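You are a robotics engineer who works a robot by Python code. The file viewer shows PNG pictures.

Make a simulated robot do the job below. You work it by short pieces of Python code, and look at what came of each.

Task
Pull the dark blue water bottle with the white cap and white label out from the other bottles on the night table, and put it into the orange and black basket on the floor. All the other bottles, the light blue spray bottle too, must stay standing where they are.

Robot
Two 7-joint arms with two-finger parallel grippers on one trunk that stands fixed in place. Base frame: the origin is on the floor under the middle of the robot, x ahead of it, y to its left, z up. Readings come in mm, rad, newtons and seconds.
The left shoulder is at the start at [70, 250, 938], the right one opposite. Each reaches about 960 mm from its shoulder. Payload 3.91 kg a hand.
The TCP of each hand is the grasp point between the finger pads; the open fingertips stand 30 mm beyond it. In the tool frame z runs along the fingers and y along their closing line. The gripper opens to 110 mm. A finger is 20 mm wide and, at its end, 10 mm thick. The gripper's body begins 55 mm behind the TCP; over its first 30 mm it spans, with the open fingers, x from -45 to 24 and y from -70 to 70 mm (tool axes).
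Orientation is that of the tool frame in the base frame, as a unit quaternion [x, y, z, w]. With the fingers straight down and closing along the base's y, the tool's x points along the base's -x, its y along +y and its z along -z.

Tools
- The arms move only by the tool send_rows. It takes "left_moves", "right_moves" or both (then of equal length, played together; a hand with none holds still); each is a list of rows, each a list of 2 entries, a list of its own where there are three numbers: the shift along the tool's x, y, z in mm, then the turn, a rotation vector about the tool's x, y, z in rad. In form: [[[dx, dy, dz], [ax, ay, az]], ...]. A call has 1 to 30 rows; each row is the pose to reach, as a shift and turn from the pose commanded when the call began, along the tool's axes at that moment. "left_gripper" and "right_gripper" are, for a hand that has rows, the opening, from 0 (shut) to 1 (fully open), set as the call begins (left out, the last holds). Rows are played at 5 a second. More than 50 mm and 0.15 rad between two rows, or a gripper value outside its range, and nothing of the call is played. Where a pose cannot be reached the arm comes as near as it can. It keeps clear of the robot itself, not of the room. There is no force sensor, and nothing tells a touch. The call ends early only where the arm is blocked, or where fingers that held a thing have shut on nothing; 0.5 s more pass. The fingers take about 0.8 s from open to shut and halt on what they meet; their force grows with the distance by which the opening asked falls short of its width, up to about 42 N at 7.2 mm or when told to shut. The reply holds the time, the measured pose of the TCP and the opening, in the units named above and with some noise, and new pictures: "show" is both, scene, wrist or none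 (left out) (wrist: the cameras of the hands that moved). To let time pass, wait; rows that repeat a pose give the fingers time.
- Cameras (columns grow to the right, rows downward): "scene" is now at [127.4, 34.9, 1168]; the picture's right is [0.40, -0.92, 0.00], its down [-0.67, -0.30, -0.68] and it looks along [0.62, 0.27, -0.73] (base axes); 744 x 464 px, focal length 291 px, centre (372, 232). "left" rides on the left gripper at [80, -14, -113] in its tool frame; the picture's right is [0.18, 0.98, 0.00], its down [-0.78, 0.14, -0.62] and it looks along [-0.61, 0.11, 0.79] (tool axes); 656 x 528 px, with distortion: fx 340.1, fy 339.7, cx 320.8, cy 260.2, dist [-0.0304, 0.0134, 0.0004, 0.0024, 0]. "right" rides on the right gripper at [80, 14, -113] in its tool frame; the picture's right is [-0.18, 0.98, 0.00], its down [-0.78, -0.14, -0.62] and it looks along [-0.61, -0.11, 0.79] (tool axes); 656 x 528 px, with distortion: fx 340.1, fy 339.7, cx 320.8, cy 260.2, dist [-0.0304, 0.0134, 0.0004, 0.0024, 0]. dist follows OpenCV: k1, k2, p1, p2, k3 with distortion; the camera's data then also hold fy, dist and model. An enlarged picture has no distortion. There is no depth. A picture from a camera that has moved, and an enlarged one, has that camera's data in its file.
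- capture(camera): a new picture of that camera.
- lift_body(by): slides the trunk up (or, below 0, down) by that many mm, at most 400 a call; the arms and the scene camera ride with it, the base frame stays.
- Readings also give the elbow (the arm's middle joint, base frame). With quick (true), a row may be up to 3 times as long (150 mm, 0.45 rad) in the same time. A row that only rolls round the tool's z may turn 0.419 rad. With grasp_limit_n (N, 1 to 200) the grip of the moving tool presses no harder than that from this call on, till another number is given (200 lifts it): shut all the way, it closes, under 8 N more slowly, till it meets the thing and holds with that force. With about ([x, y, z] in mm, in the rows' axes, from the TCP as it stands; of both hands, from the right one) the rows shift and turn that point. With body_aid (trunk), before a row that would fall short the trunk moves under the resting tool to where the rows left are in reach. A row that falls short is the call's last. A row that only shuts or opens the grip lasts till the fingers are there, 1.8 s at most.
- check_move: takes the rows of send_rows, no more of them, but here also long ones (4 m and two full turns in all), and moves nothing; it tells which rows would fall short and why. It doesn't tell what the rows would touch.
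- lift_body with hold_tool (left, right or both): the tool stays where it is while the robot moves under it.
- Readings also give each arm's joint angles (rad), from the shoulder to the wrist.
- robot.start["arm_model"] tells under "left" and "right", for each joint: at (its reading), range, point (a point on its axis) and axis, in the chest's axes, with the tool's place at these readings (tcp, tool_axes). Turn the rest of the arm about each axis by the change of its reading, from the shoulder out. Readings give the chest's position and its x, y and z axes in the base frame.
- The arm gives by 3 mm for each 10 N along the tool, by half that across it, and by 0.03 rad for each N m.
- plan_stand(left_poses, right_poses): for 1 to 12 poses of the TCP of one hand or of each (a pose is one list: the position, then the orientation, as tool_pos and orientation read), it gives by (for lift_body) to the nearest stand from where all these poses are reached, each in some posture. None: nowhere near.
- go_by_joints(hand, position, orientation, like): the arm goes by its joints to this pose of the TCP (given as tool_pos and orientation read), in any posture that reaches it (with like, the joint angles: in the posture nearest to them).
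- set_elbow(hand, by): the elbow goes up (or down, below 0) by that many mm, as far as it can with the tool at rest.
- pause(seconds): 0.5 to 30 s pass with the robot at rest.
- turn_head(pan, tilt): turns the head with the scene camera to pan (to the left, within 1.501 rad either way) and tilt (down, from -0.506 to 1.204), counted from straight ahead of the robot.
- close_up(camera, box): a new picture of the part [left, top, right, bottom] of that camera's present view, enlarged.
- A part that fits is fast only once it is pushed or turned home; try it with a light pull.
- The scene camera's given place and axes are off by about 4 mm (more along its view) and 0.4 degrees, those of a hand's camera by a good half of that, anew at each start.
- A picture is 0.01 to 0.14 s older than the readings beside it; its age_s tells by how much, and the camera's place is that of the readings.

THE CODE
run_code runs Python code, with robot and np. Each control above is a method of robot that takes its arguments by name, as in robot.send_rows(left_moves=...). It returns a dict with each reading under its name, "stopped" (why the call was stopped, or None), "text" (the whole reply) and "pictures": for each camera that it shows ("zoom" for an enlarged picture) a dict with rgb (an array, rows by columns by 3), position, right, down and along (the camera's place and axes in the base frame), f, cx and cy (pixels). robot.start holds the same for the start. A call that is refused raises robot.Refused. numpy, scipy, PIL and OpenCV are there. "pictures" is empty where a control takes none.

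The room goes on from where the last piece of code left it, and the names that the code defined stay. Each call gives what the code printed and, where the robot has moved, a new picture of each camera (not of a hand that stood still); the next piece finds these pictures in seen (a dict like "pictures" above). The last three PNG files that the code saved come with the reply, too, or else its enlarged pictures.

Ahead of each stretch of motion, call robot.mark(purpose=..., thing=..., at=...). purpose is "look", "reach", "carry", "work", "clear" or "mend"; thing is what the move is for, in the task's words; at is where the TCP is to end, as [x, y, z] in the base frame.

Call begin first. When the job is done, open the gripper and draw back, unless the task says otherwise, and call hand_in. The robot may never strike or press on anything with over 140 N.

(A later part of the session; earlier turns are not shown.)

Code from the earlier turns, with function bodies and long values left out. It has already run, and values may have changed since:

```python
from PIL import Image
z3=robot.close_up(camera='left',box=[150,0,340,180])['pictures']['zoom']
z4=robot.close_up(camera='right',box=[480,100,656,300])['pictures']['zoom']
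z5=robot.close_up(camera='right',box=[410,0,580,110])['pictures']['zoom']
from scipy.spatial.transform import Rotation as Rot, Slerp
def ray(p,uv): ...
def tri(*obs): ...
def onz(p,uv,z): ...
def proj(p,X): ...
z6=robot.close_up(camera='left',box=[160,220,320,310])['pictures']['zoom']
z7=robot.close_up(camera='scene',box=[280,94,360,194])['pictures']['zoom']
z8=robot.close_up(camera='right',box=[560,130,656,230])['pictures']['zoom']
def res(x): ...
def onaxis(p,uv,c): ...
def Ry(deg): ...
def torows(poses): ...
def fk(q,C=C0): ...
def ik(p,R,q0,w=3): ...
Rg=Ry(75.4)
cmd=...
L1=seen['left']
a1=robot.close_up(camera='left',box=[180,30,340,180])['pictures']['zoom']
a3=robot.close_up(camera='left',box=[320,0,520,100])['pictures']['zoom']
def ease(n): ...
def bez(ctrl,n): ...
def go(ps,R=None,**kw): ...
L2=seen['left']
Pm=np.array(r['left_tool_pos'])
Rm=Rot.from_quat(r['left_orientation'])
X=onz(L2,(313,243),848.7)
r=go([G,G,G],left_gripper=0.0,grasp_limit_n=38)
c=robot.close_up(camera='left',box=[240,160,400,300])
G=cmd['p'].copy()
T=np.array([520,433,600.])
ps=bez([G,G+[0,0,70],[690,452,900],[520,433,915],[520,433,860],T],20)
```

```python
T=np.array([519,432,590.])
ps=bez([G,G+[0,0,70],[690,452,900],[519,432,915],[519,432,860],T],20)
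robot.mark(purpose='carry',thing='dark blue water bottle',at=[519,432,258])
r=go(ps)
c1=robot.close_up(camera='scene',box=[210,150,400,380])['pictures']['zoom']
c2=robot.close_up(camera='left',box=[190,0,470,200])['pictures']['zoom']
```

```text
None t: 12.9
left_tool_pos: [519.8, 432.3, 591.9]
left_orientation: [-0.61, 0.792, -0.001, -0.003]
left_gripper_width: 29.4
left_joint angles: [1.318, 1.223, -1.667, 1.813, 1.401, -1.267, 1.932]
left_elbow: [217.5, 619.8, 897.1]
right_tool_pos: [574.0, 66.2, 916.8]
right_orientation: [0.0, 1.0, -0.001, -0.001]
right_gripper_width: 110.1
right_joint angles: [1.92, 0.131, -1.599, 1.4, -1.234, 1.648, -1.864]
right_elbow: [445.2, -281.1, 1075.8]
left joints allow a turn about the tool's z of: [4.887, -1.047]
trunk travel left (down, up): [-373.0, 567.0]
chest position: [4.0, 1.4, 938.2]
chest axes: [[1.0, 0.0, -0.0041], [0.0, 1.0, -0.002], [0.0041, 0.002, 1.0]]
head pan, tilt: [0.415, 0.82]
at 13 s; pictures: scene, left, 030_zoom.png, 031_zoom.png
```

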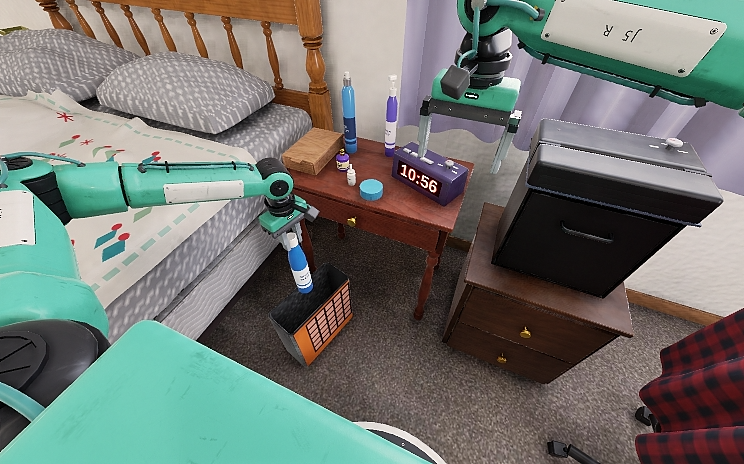

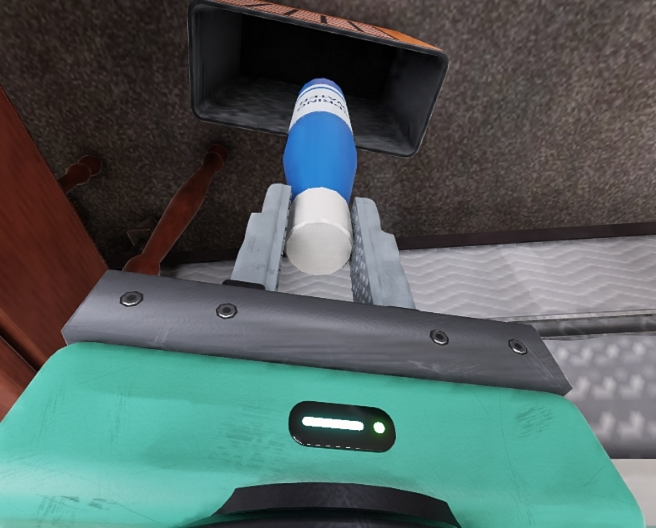

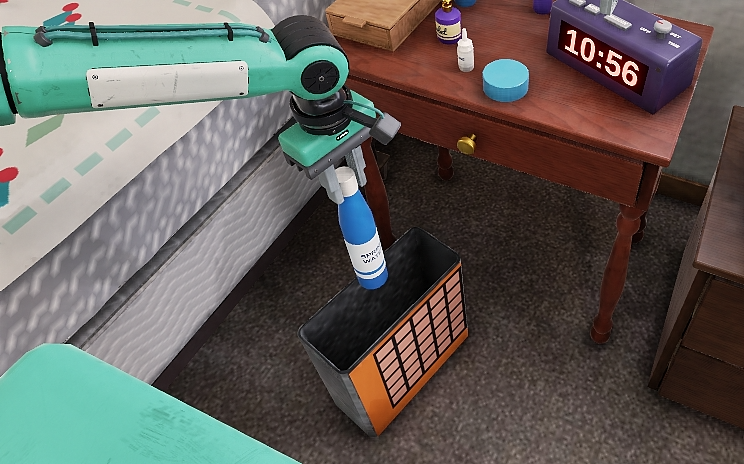

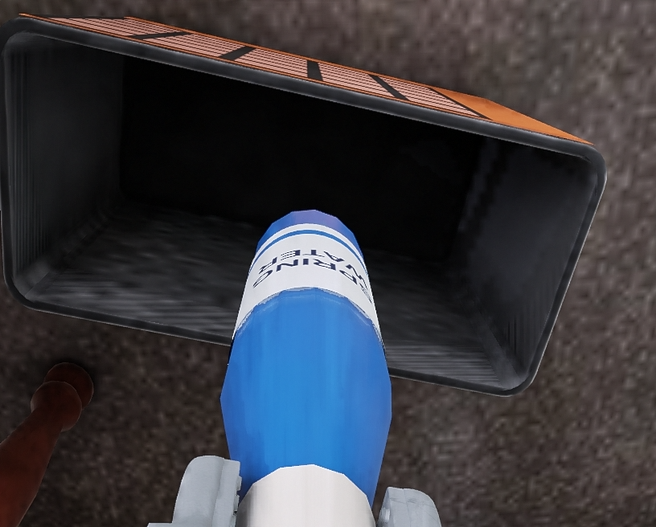

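```python
L3=seen['left'];Pm=np.array(r['left_tool_pos']);Rm=Rot.from_quat(r['left_orientation'])
cs=[tri((c2,(602,153)),(z3,(264,42))),tri((c2,(525,392)),(z3,(437,123)),(a3,(517,238))),tri((c2,(11,298)),(z3,(317,487)),(a3,(83,146))),tri((c2,(4,24)),(z3,(175,429)),(z5,(226,296)))]
for c in cs: print(c)
print(np.mean([c[0] for c in cs],0))
Bc=np.array([751,460.5]);th=np.linspace(0,2*np.pi,90)
for z in (585,590,595,600,605):
  for rad in (21,23.5):
    ring=[[Bc[0]+rad*np.cos(t),Bc[1]+rad*np.sin(t),z] for t in th]
    print(z,rad,'z7 (431)',round(max(proj(z7,X)[1] for X in ring)),'z6 (283)',round(min(proj(z6,X)[1] for X in ring)),'z8 (427,142)',np.min([proj(z8,X) for X in ring],0))
d1=robot.close_up(camera='left',box=[170,0,470,180])['pictures']['zoom']
Image.fromarray((255*(d1['rgb']/255.)**.45).astype('uint8')).save('d1.png')
Image.fromarray((255*(z3['rgb']/255.)**.45).astype('uint8')).save('d2.png')
d3=robot.close_up(camera='scene',box=[260,222,340,302])['pictures']['zoom'];Image.fromarray(d3['rgb']).save('d3.png')
```

```text
(array([380.237, 409.065, 286.322]), [2.2, 2.2])
(array([404.641, 521.184, 280.372]), [1.9, 2.6, 1.1])
(array([669.153, 451.271, 288.222]), [1.1, 1.0, 1.9])
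(array([639.985, 341.115, 289.669]), [3.0, 1.8, 2.0])
[523.504 430.659 286.146]
585 21 z7 (431) 445 z6 (283) 270 z8 (427,142) [384.765 133.966]
585 23.5 z7 (431) 447 z6 (283) 265 z8 (427,142) [374.227 124.377]
590 21 z7 (431) 439 z6 (283) 277 z8 (427,142) [397.41  141.167]
590 23.5 z7 (431) 442 z6 (283) 273 z8 (427,142) [386.763 131.519]
595 21 z7 (431) 433 z6 (283) 285 z8 (427,142) [410.27  148.495]
595 23.5 z7 (431) 436 z6 (283) 280 z8 (427,142) [399.513 138.787]
600 21 z7 (431) 428 z6 (283) 292 z8 (427,142) [423.35  155.955]
600 23.5 z7 (431) 430 z6 (283) 288 z8 (427,142) [412.481 146.185]
605 21 z7 (431) 422 z6 (283) 300 z8 (427,142) [436.657 163.549]
605 23.5 z7 (431) 424 z6 (283) 295 z8 (427,142) [425.673 153.718]
at 13 s; pictures: d1.png, d2.png, d3.png
```

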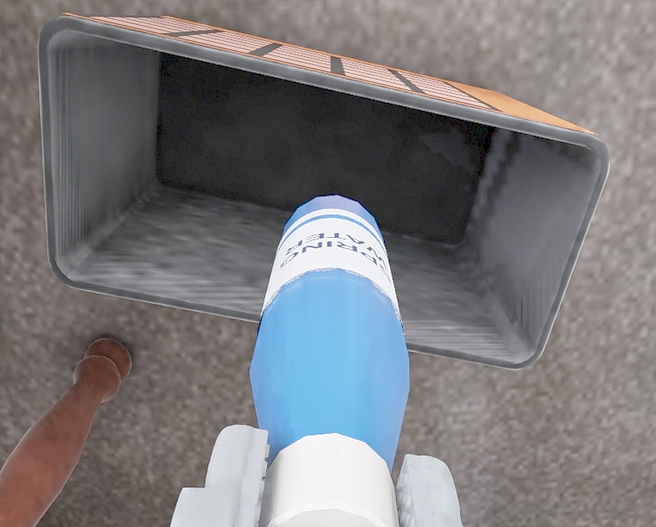

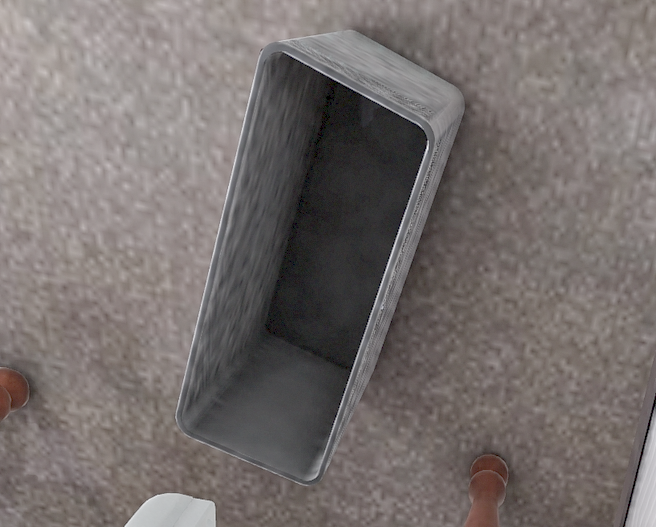

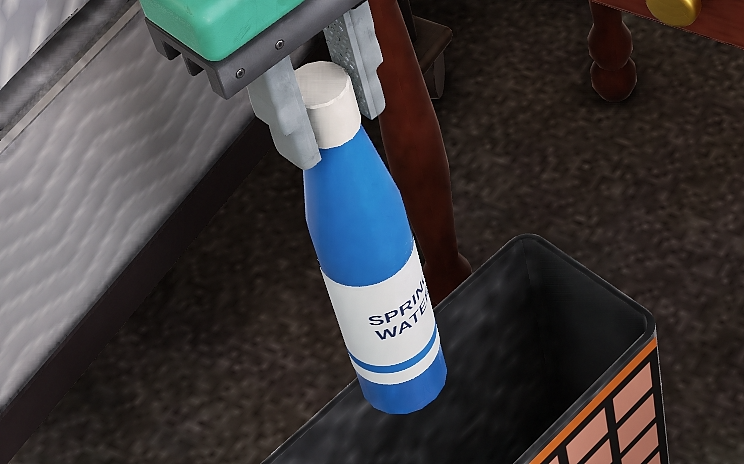

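```python
E=np.array([521,431.5,254.])
robot.mark(purpose='carry',thing='dark blue water bottle',at=E.tolist())
zs=[582,562,530,492,452,412,374,340,312,291,276,266,260,256,253]
p0=cmd['p'].copy()
ps=[np.r_[p0[:2]+(E[:2]-p0[:2])*min(1,(i+1)/5),z] for i,z in enumerate(zs)]
r=go(ps)
e1=robot.close_up(camera='left',box=[240,160,400,300])['pictures']['zoom']
e2=robot.close_up(camera='scene',box=[250,225,380,375])['pictures']['zoom']
e3=robot.close_up(camera='left',box=[130,0,510,230])['pictures']['zoom']
Image.fromarray(e1['rgb']).save('e1.png');Image.fromarray(e2['rgb']).save('e2.png');Image.fromarray((255*(e3['rgb']/255.)**.45).astype('uint8')).save('e3.png')
```

```text
None t: 16.4
left_tool_pos: [521.7, 431.1, 254.0]
left_orientation: [-0.61, 0.792, -0.001, -0.004]
left_gripper_width: 29.4
left_joint angles: [0.843, 0.75, -1.775, 1.028, 1.405, -0.703, 1.724]
left_elbow: [295.8, 510.8, 729.4]
right_tool_pos: [574.0, 66.2, 916.8]
right_orientation: [0.0, 1.0, -0.001, -0.001]
right_gripper_width: 110.1
right_joint angles: [1.92, 0.131, -1.599, 1.401, -1.234, 1.648, -1.864]
right_elbow: [446.7, -285.4, 1075.7]
left joints allow a turn about the tool's z of: [4.712, -1.222]
trunk travel left (down, up): [-373.0, 567.0]
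chest position: [4.2, 1.1, 938.4]
chest axes: [[1.0, 0.0, -0.0043], [0.0, 1.0, -0.0017], [0.0043, 0.0017, 1.0]]
head pan, tilt: [0.415, 0.82]
at 16 s; pictures: scene, left, e1.png, e2.png, e3.png
```

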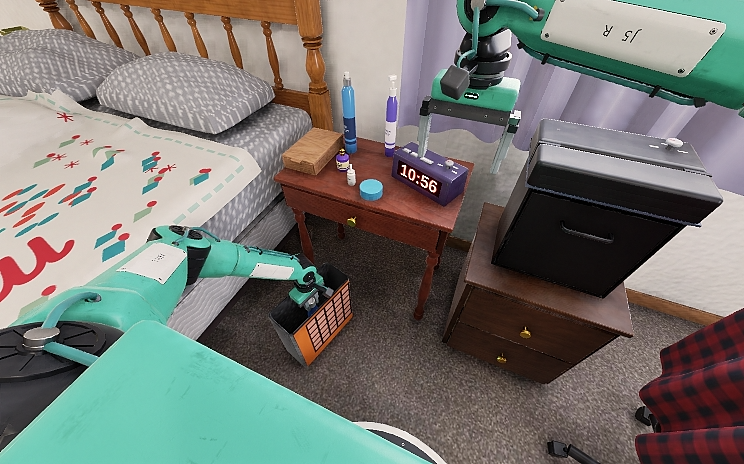

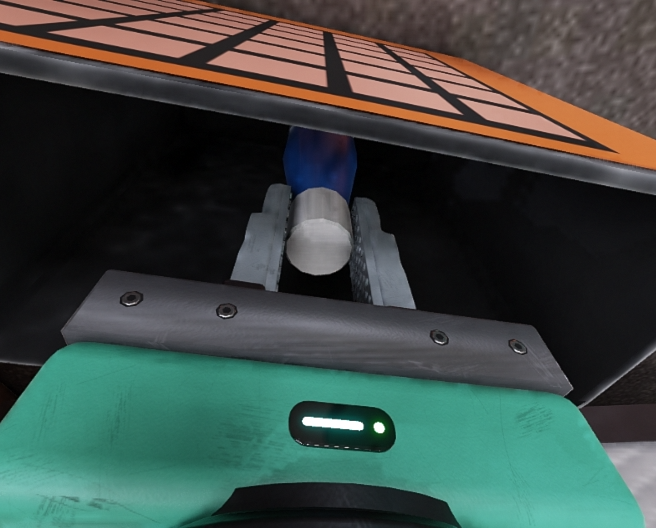

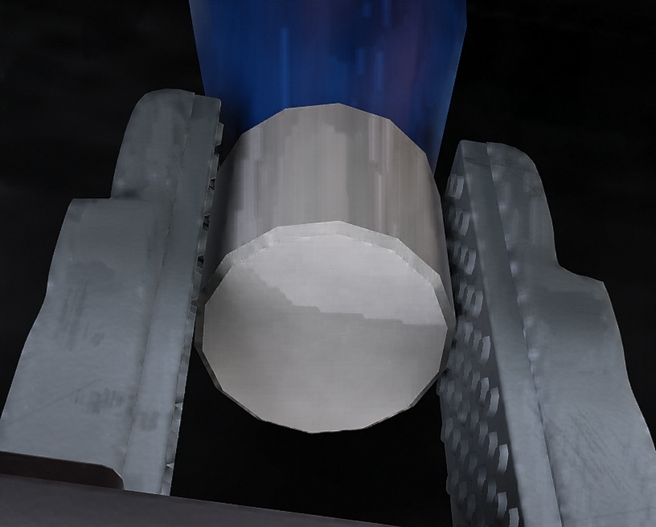

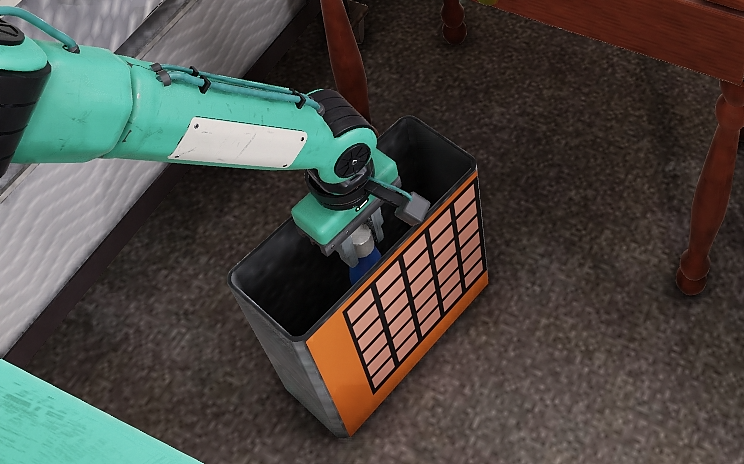

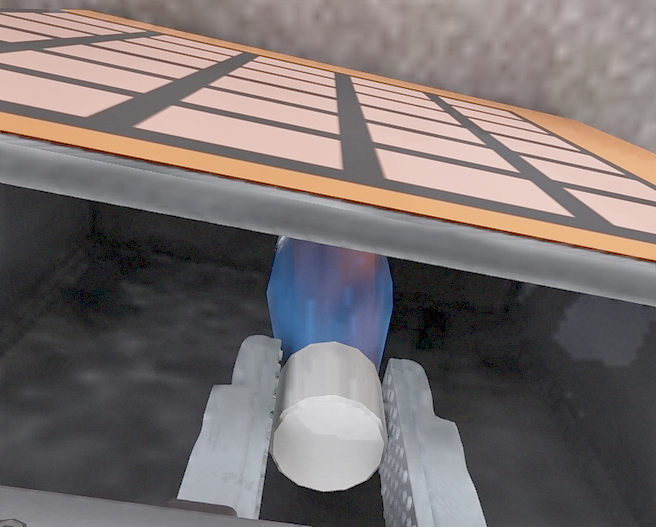

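```python
robot.mark(purpose='carry',thing='dark blue water bottle',at=[521,431.5,250])
r=go([[521,431.5,250.5],[521,431.5,248.5]])
e1=robot.close_up(camera='left',box=[240,160,400,300])['pictures']['zoom']
```

```text
None t: 17.1
left_tool_pos: [521.7, 432.9, 253.1]
left_orientation: [-0.61, 0.792, -0.001, -0.004]
left_gripper_width: 29.4
left_joint angles: [0.838, 0.745, -1.772, 1.014, 1.412, -0.703, 1.714]
left_elbow: [298.0, 507.8, 730.3]
right_tool_pos: [575.0, 66.0, 917.4]
right_orientation: [0.0, 1.0, -0.001, -0.001]
right_gripper_width: 110.1
right_joint angles: [1.92, 0.131, -1.599, 1.4, -1.234, 1.646, -1.864]
right_elbow: [446.7, -285.4, 1075.7]
left joints allow a turn about the tool's z of: [4.712, -1.222]
trunk travel left (down, up): [-373.0, 567.0]
chest position: [2.8, 1.1, 939.7]
chest axes: [[1.0, 0.0, -0.0035], [0.0, 1.0, -0.0011], [0.0035, 0.0011, 1.0]]
head pan, tilt: [0.415, 0.82]
at 17 s; pictures: scene, 041_zoom.png
```

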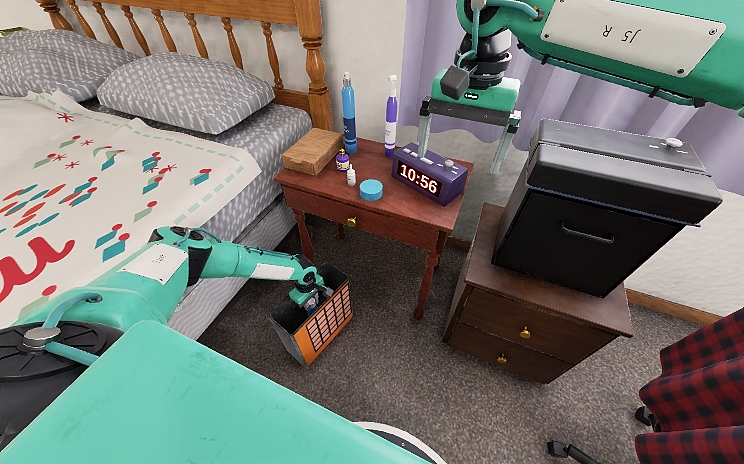

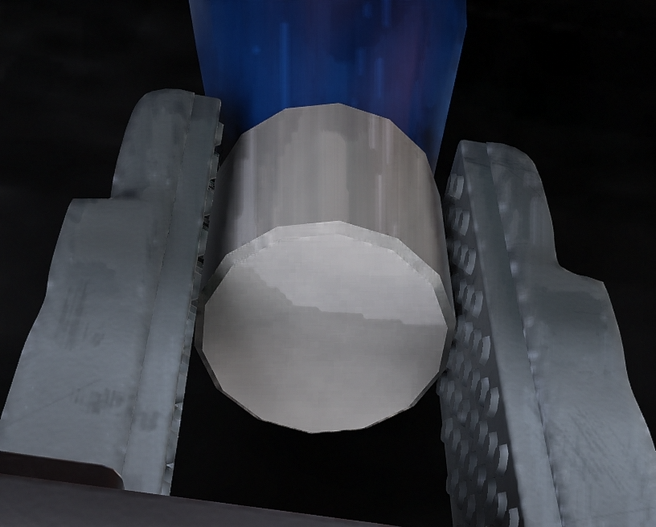

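```python
U=np.array([521,431.5,500.])
robot.mark(purpose='clear',thing='dark blue water bottle',at=U.tolist())
r=go([cmd['p'].copy()],left_gripper=0.8)
if r['left_gripper_width']>55:
    r=go(bez([cmd['p'],U],9))
f1=robot.close_up(camera='scene',box=[270,60,430,220])['pictures']['zoom']
f2=robot.close_up(camera='scene',box=[250,245,380,375])['pictures']['zoom']
```

```text
None t: 17.8
left_tool_pos: [521.2, 431.7, 249.1]
left_orientation: [-0.61, 0.792, -0.001, -0.002]
left_gripper_width: 87.9
left_joint angles: [0.833, 0.738, -1.77, 1.005, 1.41, -0.698, 1.714]
left_elbow: [295.7, 503.8, 729.7]
right_tool_pos: [575.4, 66.4, 917.1]
right_orientation: [0.0, 1.0, -0.001, -0.001]
right_gripper_width: 110.1
right_joint angles: [1.92, 0.131, -1.599, 1.4, -1.234, 1.648, -1.864]
right_elbow: [446.7, -285.4, 1075.7]
left joints allow a turn about the tool's z of: [4.712, -1.222]
trunk travel left (down, up): [-373.0, 567.0]
chest position: [3.2, 1.5, 939.4]
chest axes: [[1.0, 0.0, -0.004], [0.0, 1.0, -0.0015], [0.004, 0.0015, 1.0]]
head pan, tilt: [0.415, 0.82]
None t: 20.0
left_tool_pos: [521.6, 431.6, 501.3]
left_orientation: [-0.611, 0.792, -0.001, -0.002]
left_gripper_width: 87.9
left_joint angles: [1.216, 1.136, -1.761, 1.686, 1.342, -1.084, 1.934]
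left_elbow: [242.9, 604.0, 870.0]
right_tool_pos: [575.4, 66.4, 917.0]
right_orientation: [0.0, 1.0, -0.001, -0.001]
right_gripper_width: 110.1
right_joint angles: [1.92, 0.131, -1.599, 1.4, -1.234, 1.646, -1.864]
right_elbow: [446.7, -285.4, 1075.7]
left joints allow a turn about the tool's z of: [4.887, -1.047]
trunk travel left (down, up): [-373.0, 567.0]
chest position: [3.6, 1.4, 937.6]
chest axes: [[1.0, 0.0, -0.0039], [0.0, 1.0, -0.0018], [0.0039, 0.0018, 1.0]]
head pan, tilt: [0.415, 0.82]
at 20 s; pictures: scene, left, 045_zoom.png, 046_zoom.png
```

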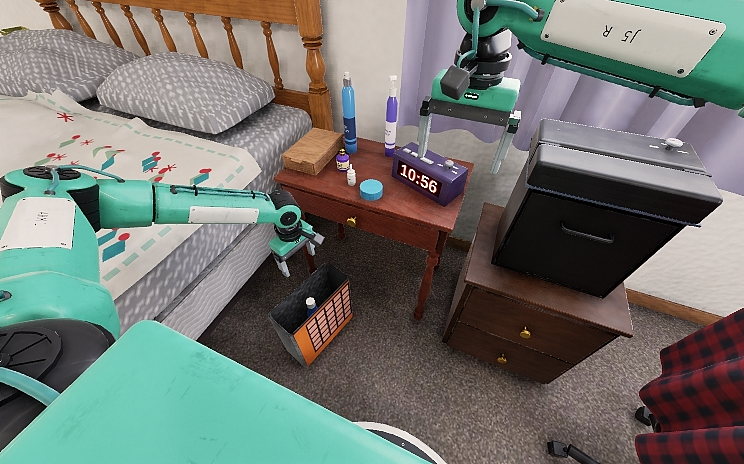

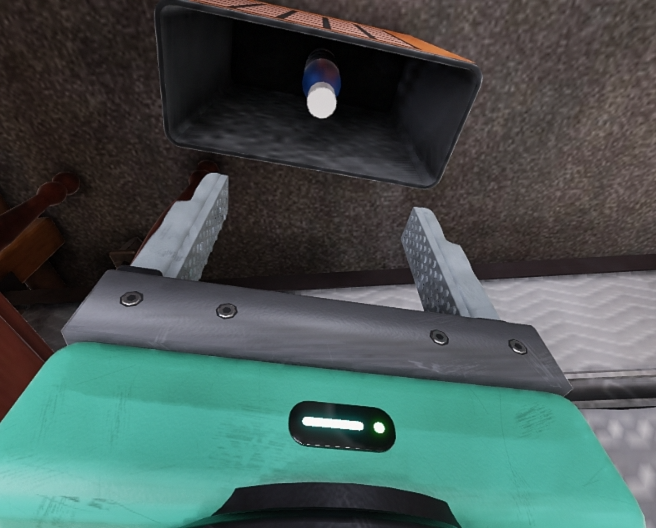

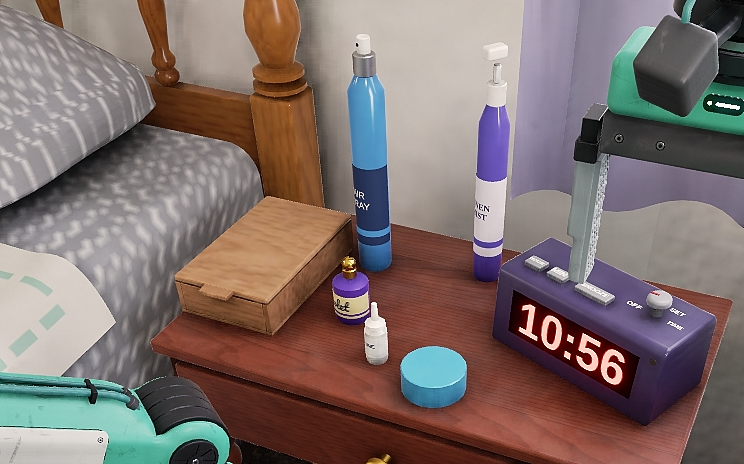

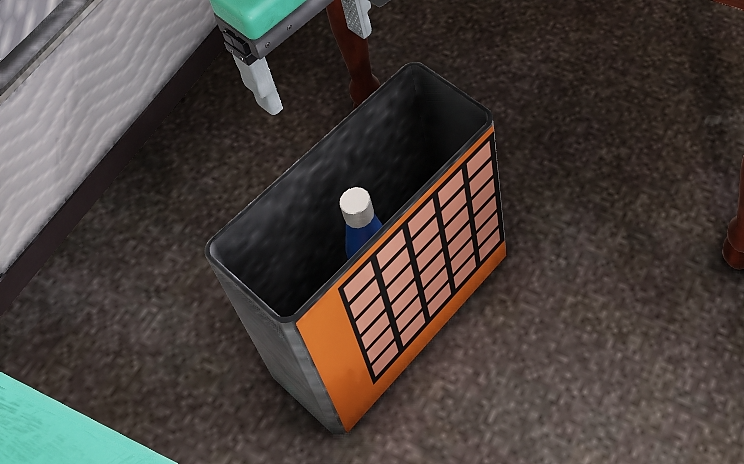

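Request:
hand_in()

```text
Handed in.
```

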